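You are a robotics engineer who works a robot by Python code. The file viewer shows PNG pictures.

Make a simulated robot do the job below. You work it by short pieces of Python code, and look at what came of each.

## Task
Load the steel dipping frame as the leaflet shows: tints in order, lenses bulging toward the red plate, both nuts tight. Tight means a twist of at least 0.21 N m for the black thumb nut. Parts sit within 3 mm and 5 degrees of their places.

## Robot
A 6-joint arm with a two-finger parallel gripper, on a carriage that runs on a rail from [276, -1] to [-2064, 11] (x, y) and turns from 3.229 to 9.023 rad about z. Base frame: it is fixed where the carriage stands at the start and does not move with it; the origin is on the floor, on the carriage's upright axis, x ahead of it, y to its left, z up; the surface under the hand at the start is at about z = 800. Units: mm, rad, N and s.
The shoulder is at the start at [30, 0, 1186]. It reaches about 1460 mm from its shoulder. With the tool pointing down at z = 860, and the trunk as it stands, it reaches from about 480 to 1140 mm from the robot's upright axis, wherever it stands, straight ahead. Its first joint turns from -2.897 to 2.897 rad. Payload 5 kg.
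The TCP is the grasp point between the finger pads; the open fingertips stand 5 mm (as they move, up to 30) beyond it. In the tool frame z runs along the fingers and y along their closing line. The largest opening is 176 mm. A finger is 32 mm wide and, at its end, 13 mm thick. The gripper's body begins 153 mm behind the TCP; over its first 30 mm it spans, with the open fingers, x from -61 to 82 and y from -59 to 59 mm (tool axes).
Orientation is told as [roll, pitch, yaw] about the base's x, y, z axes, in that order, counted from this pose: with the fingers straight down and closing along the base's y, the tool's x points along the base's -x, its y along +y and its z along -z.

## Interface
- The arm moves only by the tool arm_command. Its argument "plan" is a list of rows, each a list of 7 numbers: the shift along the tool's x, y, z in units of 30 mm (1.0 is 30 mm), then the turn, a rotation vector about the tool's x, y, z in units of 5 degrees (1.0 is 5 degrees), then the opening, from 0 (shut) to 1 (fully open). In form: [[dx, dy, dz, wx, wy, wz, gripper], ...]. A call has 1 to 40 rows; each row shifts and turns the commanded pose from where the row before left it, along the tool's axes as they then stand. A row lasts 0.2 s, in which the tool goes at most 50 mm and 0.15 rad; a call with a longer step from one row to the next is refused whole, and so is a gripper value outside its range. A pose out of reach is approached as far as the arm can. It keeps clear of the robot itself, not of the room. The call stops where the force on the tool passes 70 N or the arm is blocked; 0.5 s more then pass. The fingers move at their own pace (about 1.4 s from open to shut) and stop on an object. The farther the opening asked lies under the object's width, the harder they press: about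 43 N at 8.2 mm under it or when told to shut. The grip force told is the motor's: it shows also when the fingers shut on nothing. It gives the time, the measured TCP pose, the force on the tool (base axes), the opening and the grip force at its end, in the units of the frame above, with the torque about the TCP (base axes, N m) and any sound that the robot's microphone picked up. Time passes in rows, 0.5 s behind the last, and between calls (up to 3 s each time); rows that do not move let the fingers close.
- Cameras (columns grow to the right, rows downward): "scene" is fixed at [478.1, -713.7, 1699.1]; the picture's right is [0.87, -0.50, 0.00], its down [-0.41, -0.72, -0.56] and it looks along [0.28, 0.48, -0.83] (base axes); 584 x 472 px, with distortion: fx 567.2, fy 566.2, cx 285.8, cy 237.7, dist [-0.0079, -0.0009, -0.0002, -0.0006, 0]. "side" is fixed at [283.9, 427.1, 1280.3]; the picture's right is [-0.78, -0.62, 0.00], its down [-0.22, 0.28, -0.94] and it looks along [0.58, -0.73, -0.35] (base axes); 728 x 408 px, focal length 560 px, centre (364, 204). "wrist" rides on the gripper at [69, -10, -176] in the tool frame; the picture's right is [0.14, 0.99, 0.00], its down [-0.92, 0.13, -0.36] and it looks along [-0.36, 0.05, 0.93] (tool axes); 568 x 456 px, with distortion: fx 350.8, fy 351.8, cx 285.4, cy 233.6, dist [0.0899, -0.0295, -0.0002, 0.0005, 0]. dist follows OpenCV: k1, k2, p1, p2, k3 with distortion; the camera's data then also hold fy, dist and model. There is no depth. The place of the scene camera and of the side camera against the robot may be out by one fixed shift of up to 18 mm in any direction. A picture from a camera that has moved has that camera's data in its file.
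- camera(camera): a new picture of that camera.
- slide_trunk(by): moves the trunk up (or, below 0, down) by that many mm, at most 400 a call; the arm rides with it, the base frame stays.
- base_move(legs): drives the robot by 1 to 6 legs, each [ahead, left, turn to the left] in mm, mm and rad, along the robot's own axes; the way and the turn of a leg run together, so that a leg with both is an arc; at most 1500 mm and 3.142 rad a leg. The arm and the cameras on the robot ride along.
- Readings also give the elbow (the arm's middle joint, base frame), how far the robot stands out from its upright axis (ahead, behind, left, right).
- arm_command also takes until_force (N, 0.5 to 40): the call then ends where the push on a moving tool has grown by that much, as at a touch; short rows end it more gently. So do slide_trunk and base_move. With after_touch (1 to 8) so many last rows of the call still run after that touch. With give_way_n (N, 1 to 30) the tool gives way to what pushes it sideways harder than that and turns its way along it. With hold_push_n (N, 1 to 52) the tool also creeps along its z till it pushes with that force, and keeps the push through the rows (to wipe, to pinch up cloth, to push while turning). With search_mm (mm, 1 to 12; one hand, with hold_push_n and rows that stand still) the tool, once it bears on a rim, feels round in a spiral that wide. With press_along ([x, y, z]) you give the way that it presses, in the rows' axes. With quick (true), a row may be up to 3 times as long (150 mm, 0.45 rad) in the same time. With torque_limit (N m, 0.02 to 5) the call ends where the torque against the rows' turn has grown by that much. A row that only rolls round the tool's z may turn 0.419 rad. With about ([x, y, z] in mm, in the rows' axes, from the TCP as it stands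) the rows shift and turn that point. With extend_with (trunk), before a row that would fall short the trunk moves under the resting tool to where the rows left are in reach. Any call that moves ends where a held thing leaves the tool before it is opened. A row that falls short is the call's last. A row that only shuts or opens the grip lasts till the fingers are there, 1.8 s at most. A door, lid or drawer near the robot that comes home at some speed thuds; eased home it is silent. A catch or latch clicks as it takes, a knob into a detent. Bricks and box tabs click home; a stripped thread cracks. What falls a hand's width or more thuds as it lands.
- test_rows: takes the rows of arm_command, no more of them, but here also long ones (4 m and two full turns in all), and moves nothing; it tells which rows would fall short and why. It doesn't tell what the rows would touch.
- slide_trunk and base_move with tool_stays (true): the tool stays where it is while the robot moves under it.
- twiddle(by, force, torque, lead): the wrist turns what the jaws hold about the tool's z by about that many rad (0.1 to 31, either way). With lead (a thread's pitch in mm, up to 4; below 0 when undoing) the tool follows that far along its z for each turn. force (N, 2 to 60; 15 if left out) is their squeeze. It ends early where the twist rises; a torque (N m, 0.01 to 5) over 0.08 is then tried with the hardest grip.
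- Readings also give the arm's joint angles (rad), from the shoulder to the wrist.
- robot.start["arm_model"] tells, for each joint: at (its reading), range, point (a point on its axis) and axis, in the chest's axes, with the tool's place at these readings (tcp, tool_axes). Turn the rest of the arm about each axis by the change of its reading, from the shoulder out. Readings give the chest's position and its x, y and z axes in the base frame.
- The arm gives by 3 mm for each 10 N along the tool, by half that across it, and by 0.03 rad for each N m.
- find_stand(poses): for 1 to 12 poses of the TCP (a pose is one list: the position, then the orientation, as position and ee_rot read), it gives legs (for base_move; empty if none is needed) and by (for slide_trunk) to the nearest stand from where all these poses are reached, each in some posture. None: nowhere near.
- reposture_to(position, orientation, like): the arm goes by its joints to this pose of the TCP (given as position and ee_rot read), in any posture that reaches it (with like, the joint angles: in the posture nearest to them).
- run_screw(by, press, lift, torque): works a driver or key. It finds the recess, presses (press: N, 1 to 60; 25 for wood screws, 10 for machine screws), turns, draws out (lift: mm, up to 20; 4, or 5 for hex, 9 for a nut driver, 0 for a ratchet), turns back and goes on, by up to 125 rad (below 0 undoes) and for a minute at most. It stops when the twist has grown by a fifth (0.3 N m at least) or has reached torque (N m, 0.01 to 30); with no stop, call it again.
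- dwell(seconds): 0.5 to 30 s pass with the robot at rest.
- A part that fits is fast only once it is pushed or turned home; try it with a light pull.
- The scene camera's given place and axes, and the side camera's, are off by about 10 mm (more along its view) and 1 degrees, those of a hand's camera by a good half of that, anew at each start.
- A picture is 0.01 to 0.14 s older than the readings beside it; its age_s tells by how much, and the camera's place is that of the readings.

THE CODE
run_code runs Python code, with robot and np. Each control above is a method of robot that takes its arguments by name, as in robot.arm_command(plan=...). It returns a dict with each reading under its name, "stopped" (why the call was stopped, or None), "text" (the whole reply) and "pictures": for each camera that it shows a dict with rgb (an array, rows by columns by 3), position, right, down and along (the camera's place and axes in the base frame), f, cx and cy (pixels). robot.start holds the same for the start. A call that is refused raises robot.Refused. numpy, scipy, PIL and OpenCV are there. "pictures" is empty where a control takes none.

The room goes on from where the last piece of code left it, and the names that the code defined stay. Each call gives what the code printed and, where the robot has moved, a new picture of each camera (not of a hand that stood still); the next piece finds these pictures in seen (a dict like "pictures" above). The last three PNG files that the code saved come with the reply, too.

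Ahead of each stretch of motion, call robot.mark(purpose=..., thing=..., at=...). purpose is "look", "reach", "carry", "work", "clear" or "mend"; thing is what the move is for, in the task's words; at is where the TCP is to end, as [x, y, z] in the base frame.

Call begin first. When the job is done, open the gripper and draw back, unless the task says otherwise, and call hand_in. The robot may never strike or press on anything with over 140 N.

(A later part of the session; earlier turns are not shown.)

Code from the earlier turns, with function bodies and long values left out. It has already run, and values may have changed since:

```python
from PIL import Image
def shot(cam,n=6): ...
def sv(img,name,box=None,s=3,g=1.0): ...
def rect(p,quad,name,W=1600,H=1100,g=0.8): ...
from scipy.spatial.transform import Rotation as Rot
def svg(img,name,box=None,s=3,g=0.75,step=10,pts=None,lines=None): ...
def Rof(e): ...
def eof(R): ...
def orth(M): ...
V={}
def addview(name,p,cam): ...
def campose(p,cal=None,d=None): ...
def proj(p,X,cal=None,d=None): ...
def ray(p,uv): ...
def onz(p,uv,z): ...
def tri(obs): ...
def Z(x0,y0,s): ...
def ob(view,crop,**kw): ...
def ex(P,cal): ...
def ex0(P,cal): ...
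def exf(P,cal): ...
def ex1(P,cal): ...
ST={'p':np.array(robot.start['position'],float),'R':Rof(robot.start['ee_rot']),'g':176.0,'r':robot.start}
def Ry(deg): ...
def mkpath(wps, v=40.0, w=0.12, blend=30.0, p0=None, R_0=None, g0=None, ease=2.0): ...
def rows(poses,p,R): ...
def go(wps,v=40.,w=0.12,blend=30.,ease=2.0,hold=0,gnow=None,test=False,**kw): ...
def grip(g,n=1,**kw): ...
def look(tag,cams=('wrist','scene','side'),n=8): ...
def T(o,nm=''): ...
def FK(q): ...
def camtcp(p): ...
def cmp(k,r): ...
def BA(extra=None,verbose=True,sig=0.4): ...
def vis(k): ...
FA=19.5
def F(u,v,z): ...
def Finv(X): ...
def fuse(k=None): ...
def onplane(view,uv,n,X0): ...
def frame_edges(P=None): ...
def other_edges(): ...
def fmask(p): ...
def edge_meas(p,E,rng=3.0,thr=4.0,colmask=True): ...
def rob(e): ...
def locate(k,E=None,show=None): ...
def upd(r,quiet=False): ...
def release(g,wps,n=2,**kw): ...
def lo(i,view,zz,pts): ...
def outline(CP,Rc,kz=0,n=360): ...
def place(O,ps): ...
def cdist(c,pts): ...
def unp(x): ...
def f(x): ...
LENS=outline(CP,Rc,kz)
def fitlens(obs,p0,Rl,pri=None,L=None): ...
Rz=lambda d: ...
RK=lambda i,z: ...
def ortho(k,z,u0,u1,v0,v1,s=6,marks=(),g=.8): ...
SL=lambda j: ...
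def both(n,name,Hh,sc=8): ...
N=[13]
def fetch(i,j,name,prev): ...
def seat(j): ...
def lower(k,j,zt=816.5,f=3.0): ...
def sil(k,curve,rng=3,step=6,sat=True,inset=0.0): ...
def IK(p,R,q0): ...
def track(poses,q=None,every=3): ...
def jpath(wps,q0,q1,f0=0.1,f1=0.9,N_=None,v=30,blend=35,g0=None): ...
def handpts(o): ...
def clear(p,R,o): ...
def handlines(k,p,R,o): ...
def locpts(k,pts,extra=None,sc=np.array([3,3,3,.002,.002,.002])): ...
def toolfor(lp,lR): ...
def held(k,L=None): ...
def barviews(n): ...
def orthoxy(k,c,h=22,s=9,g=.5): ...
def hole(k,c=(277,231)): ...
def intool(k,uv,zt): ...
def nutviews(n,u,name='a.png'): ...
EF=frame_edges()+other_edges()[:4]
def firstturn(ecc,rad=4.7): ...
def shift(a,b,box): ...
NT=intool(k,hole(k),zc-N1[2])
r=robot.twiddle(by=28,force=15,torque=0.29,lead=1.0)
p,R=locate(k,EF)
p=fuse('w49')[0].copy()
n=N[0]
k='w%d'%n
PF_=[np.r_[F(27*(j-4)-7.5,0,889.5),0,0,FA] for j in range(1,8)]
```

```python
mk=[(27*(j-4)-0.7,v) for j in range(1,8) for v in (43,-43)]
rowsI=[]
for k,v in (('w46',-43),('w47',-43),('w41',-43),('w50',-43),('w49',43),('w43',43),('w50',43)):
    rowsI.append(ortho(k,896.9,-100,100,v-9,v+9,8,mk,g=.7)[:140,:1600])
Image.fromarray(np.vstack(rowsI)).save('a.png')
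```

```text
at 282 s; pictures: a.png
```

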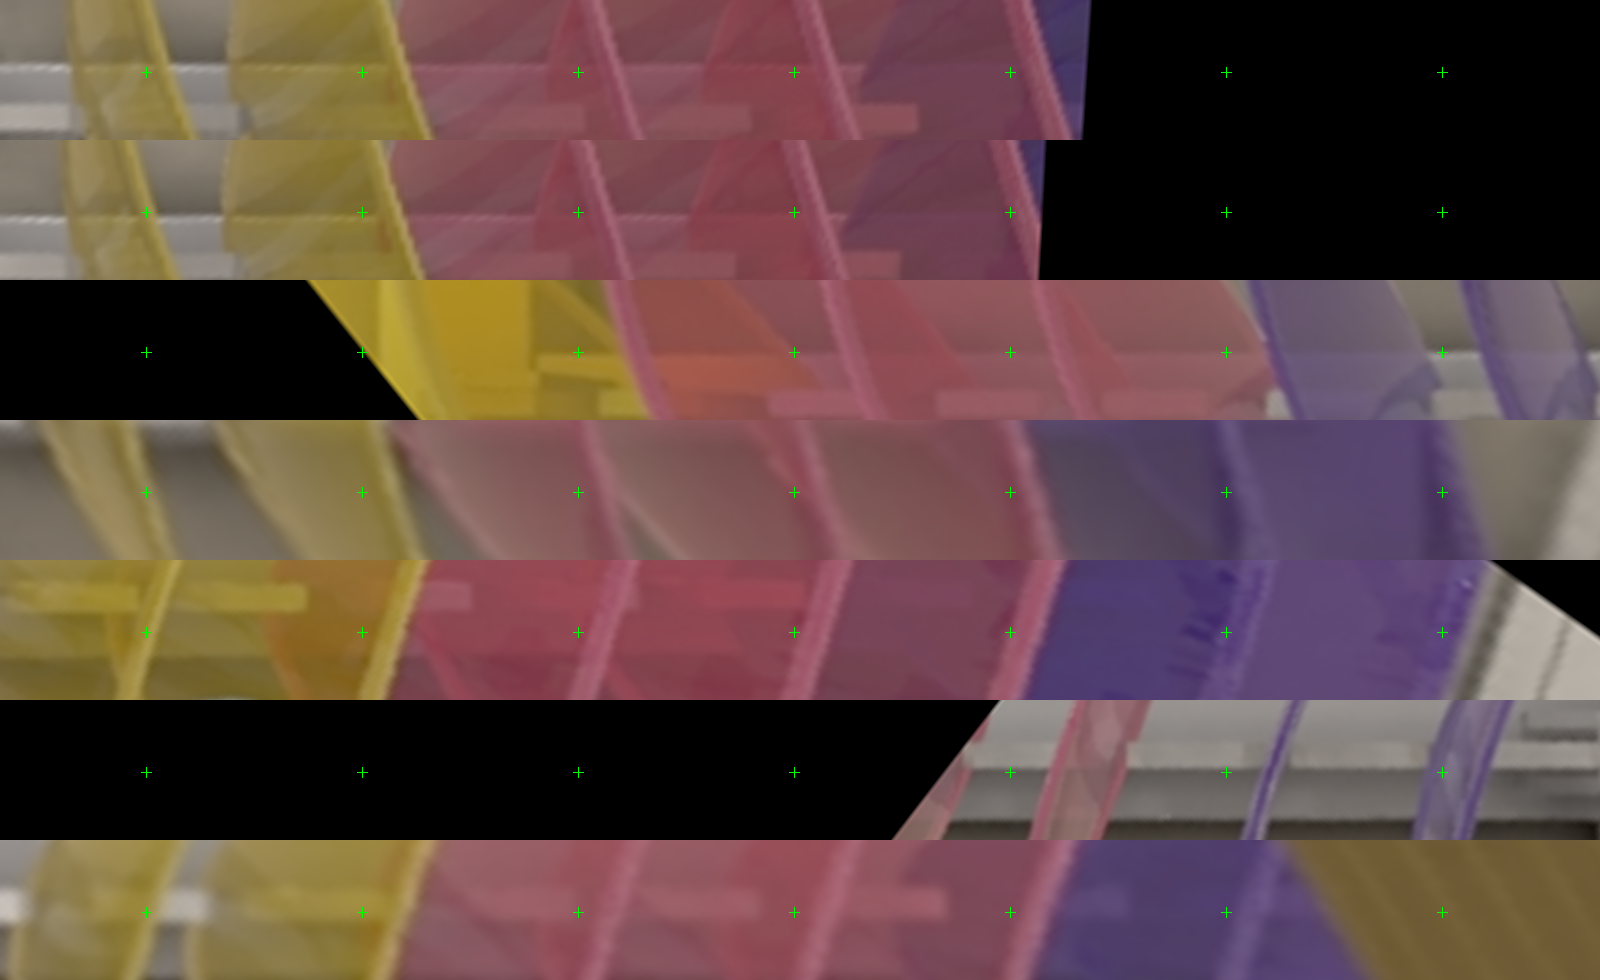

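```python
def lp(j,db=0.,lean=3.2,dv=0,yaw=0):
    Rl=Rz(FA+yaw)@Rot.from_euler('y',lean,degrees=True).as_matrix()
    return (LENS-[7.46,0,-71.9])@Rl.T+F(27.1*(j-4)+db,dv,817.5)
FE=frame_edges()
for k in ('w41','w43','w47','w48','w49','w50'): locate(k,FE)
def ov(k,name,box,js,s=5): svg(V[k],name,box,s,step=20,lines=[proj(k,np.linspace(a_,b_,8)) for a_,b_,_ in FE],pts=np.vstack([proj(k,lp(j))[::9] for j in js]))
ov('w48','a.png',(155,0,475,235),(1,2,3))
ov('w43','b.png',(120,0,390,235),(5,6,7),6)
ov('w41','c.png',(255,65,535,275),(4,5,6,7),6)
```

```text
locate w41 69 med 0.24 d [-0.24 -1.33 -0.07] [ 0.04 -0.01 -0.02] tcp [ 978.57 -212.52  938.47] frame [126.98  -1.49 938.47] [  0.09  -0.48 125.  ]
locate w43 84 med 0.48 d [ 1.23 -0.23 -0.01] [0.   0.03 0.04] tcp [ 976.29 -211.03  932.52] frame [125.32   0.68 932.52] [  0.07  -0.15 -27.  ]
locate w47 48 med 0.14 d [-0.59 -0.51 -0.15] [ 0.02 -0.02  0.01] tcp [ 740.14 -296.21  937.76] frame [-125.72   -0.79  937.76] [  0.    -0.   115.35]
locate w48 38 med 0.17 d [ 0.76 -0.04  0.13] [-0.    0.04 -0.01] tcp [ 739.67 -295.19  937.86] frame [-125.82    0.33  937.86] [  -0.15    0.06 -154.34]
locate w49 28 med 0.42 d [ 0.37 -1.02  0.04] [ 0.04  0.02 -0.  ] tcp [ 739.4  -295.39  933.41] frame [-126.14    0.24  933.41] [ -0.24  -0.21 -37.95]
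locate w50 55 med 0.13 d [ 0.86 -0.47 -0.08] [0.03 0.04 0.02] tcp [ 738.57 -296.95 1084.47] frame [-127.45   -0.96 1084.47] [ -0.11  -0.07 -37.9 ]
at 282 s; pictures: a.png, b.png, c.png
```

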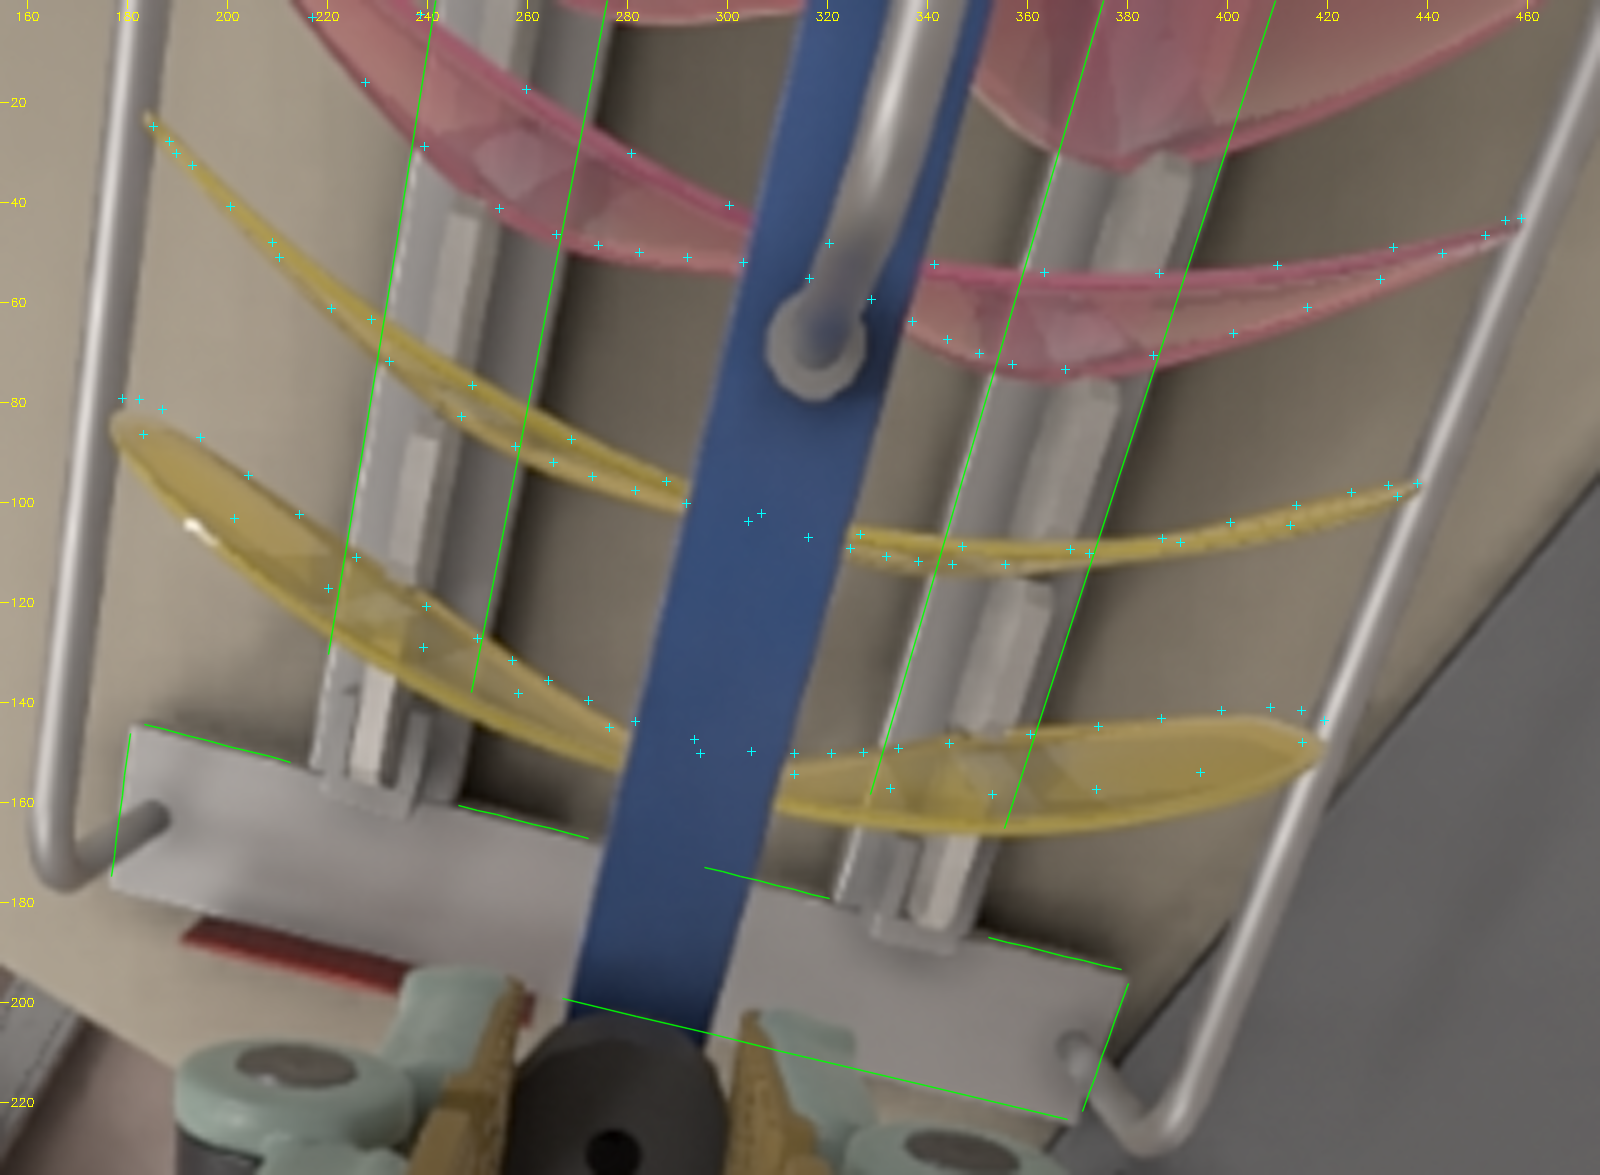

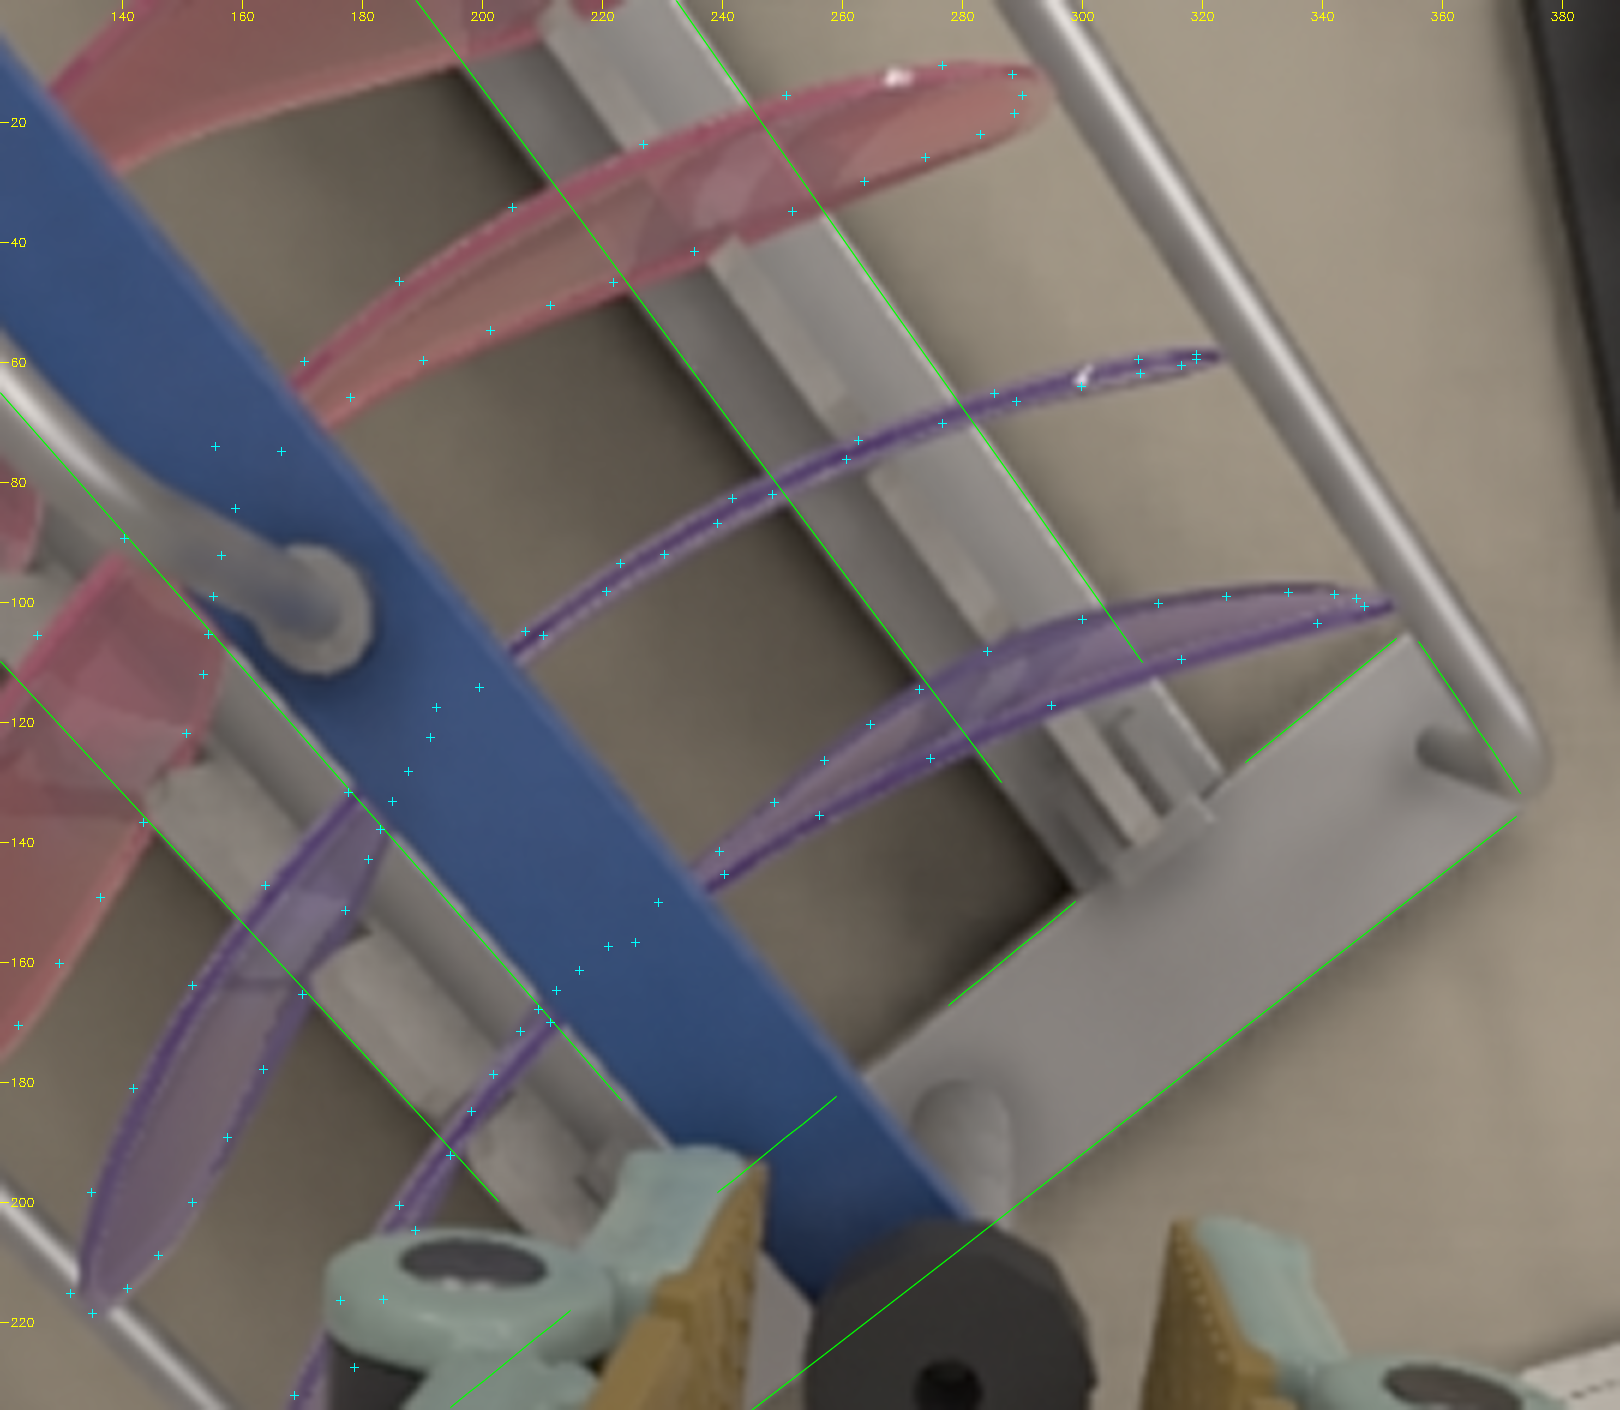

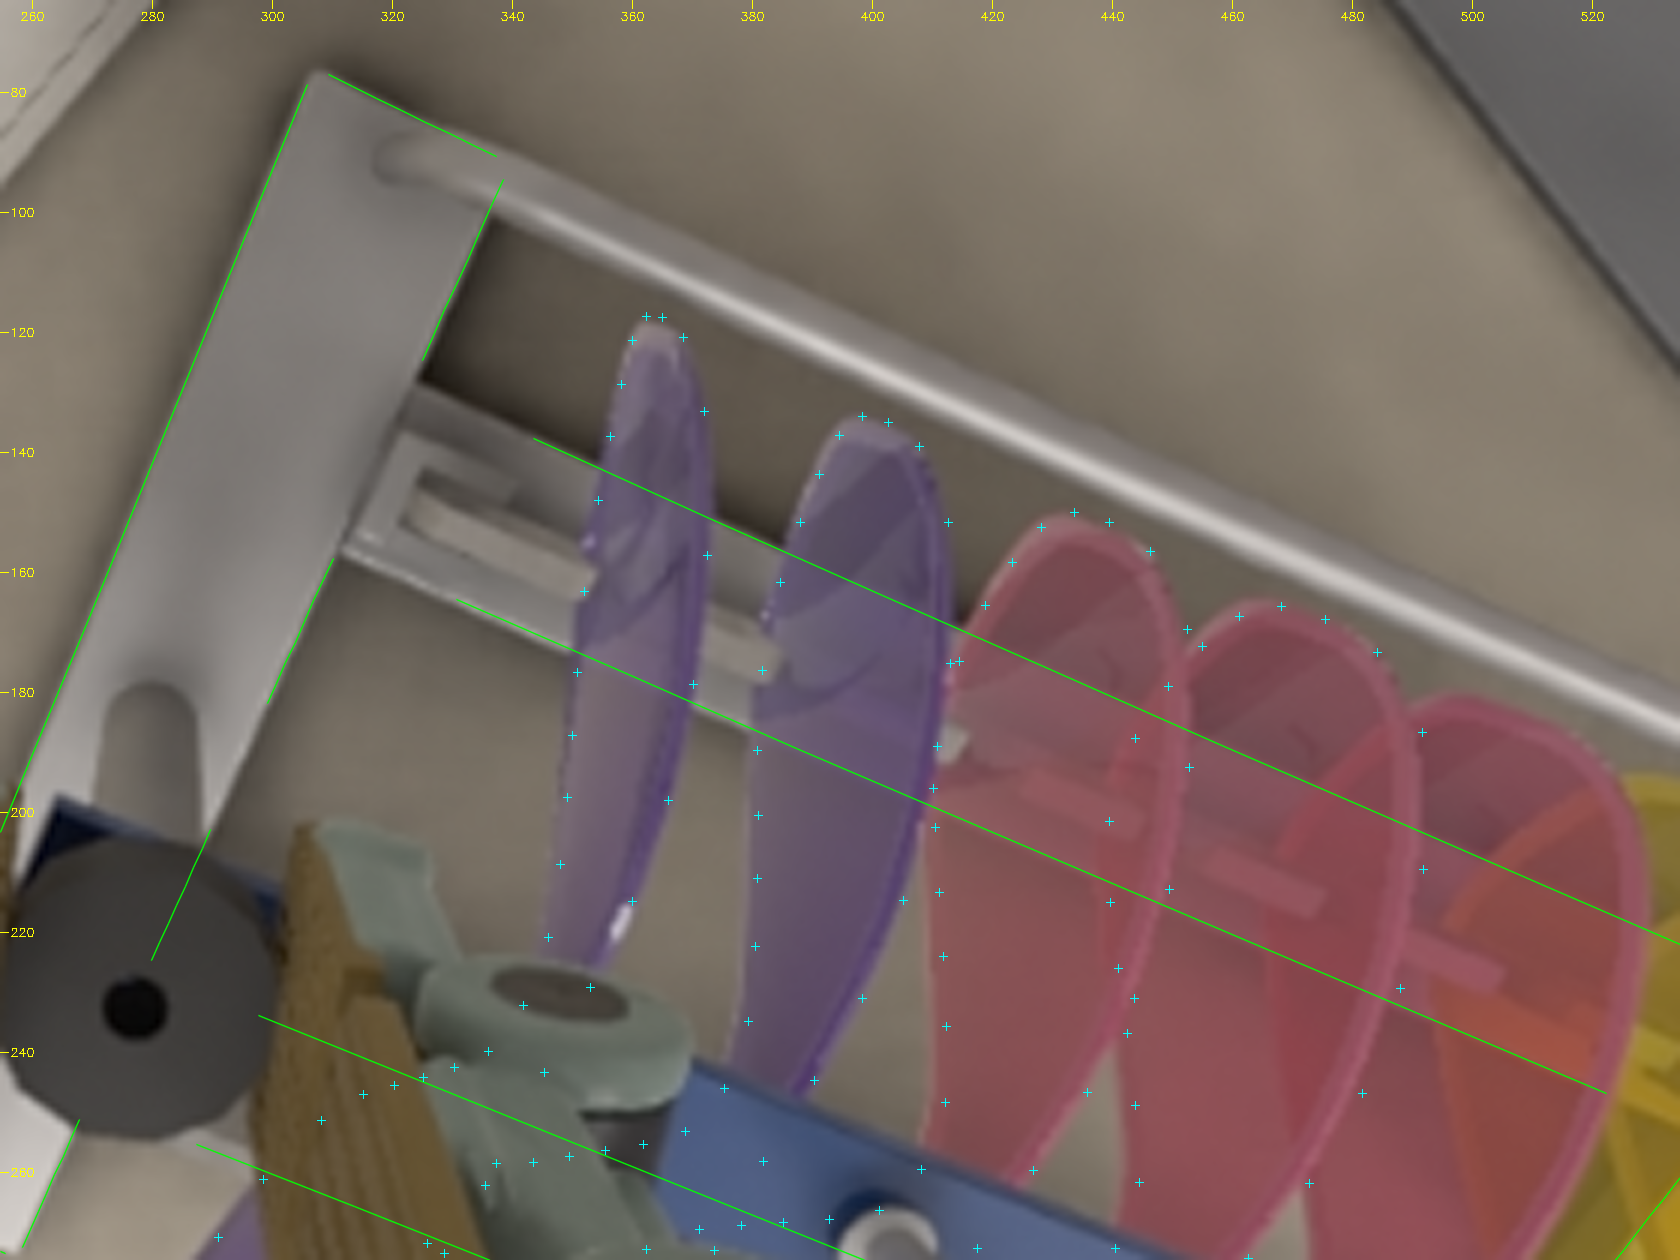

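```python
from PIL import Image
import numpy as np
for c in ["scene","side","wrist"]:
    r = robot.camera(camera=c)
    p = r["pictures"][c]
    im = Image.fromarray(np.asarray(p["rgb"]).astype(np.uint8))
    im = im.resize((im.width*2, im.height*2), Image.LANCZOS)
    im.save(f"final_{c}.png")
print(r["text"])
```

```text
taken
at 282 s; pictures: final_scene.png, final_side.png, final_wrist.png
```

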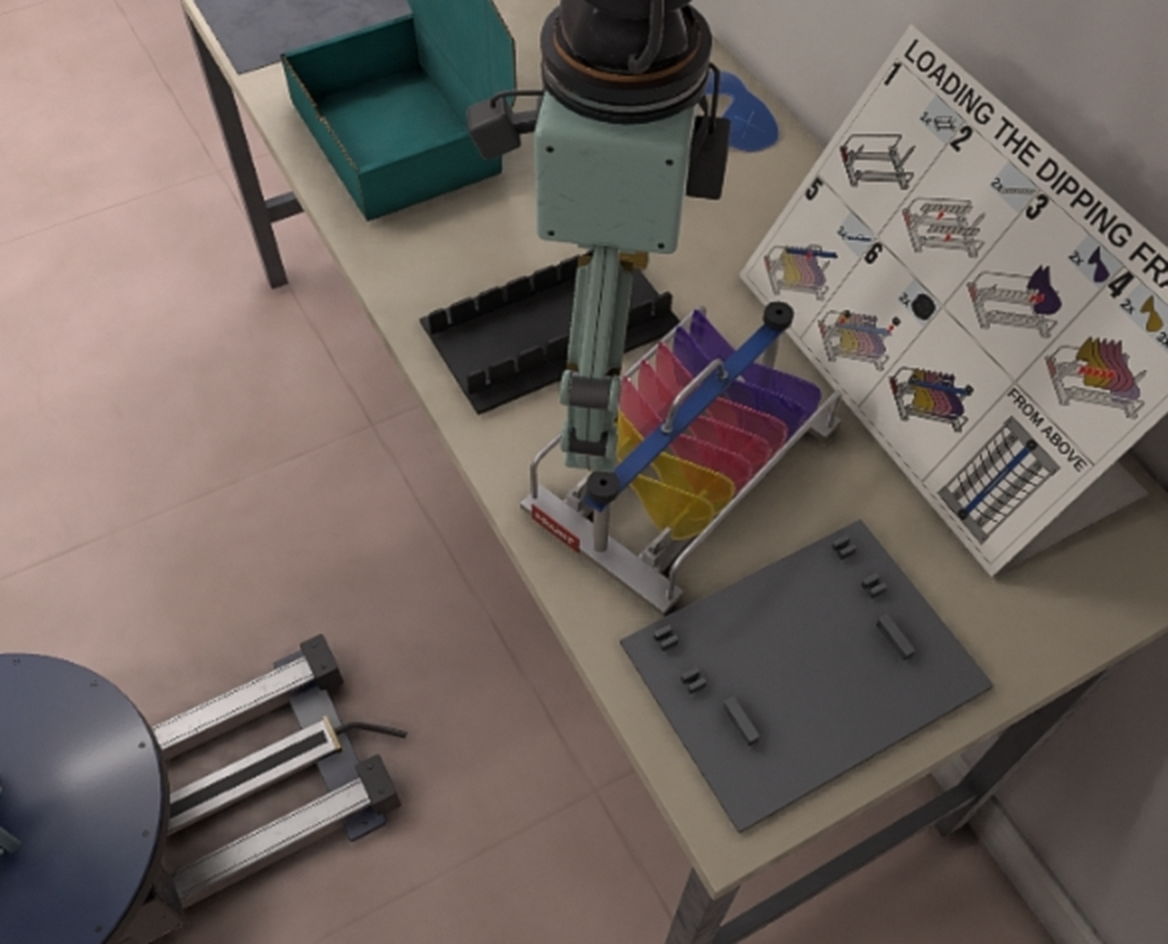

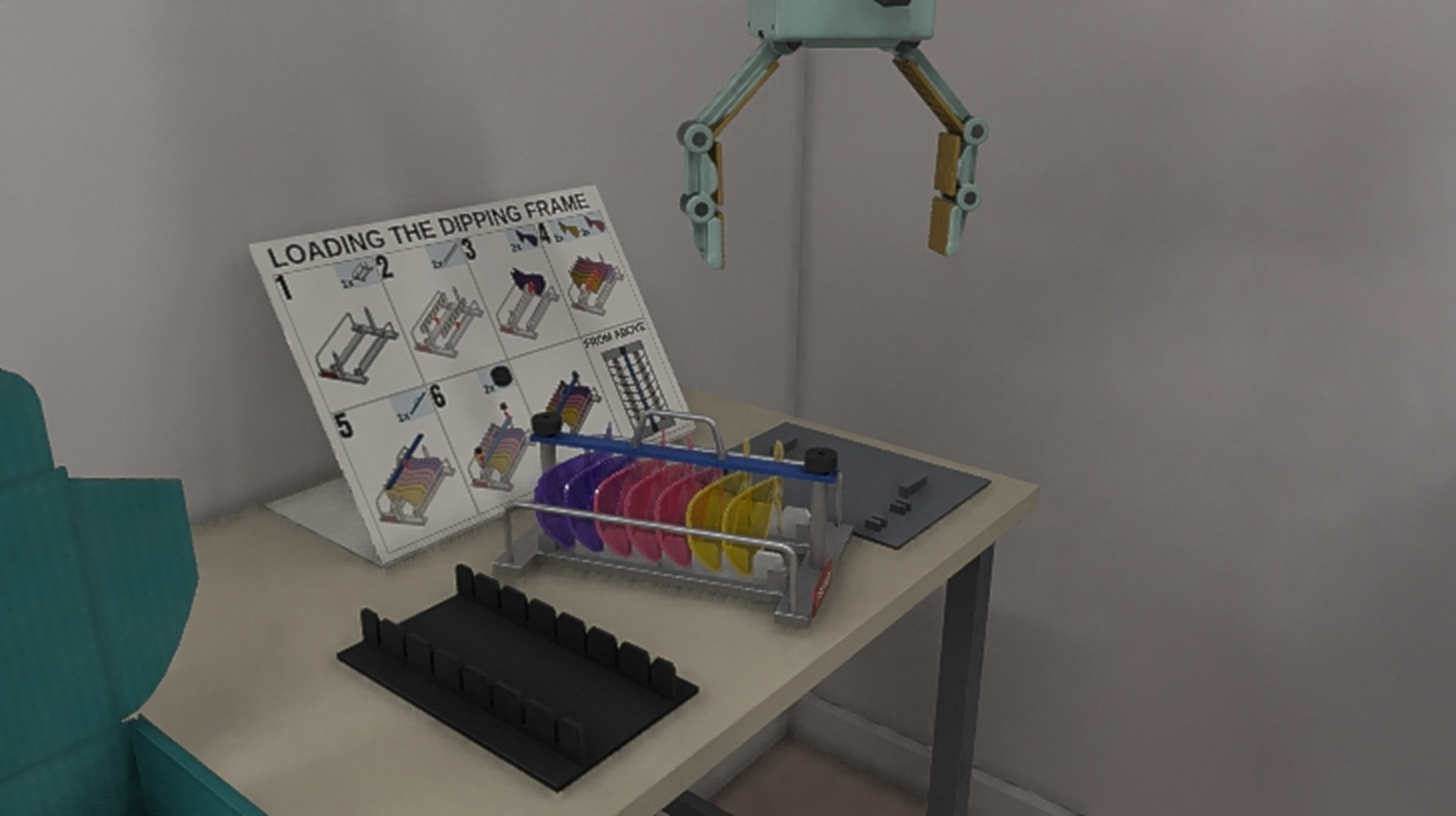

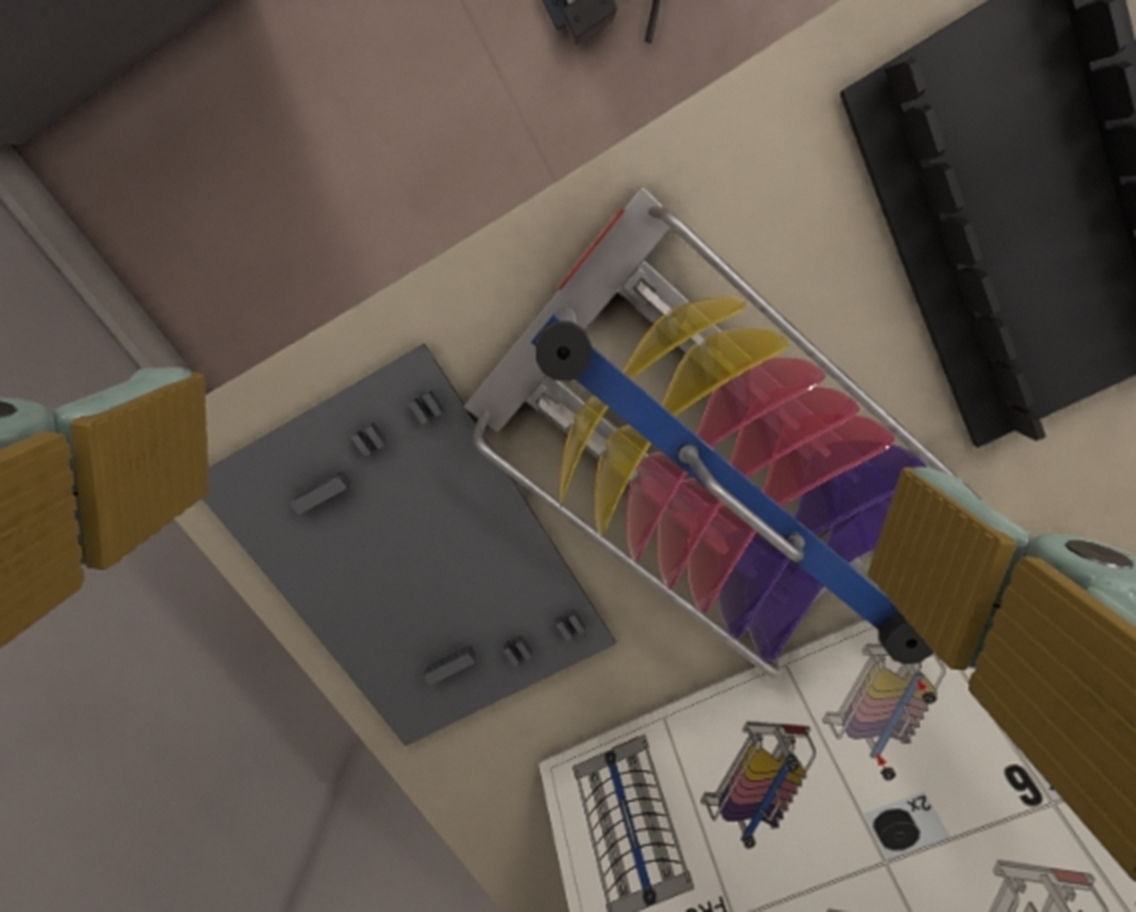

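Request:
hand_in()

```text
Handed in.
```

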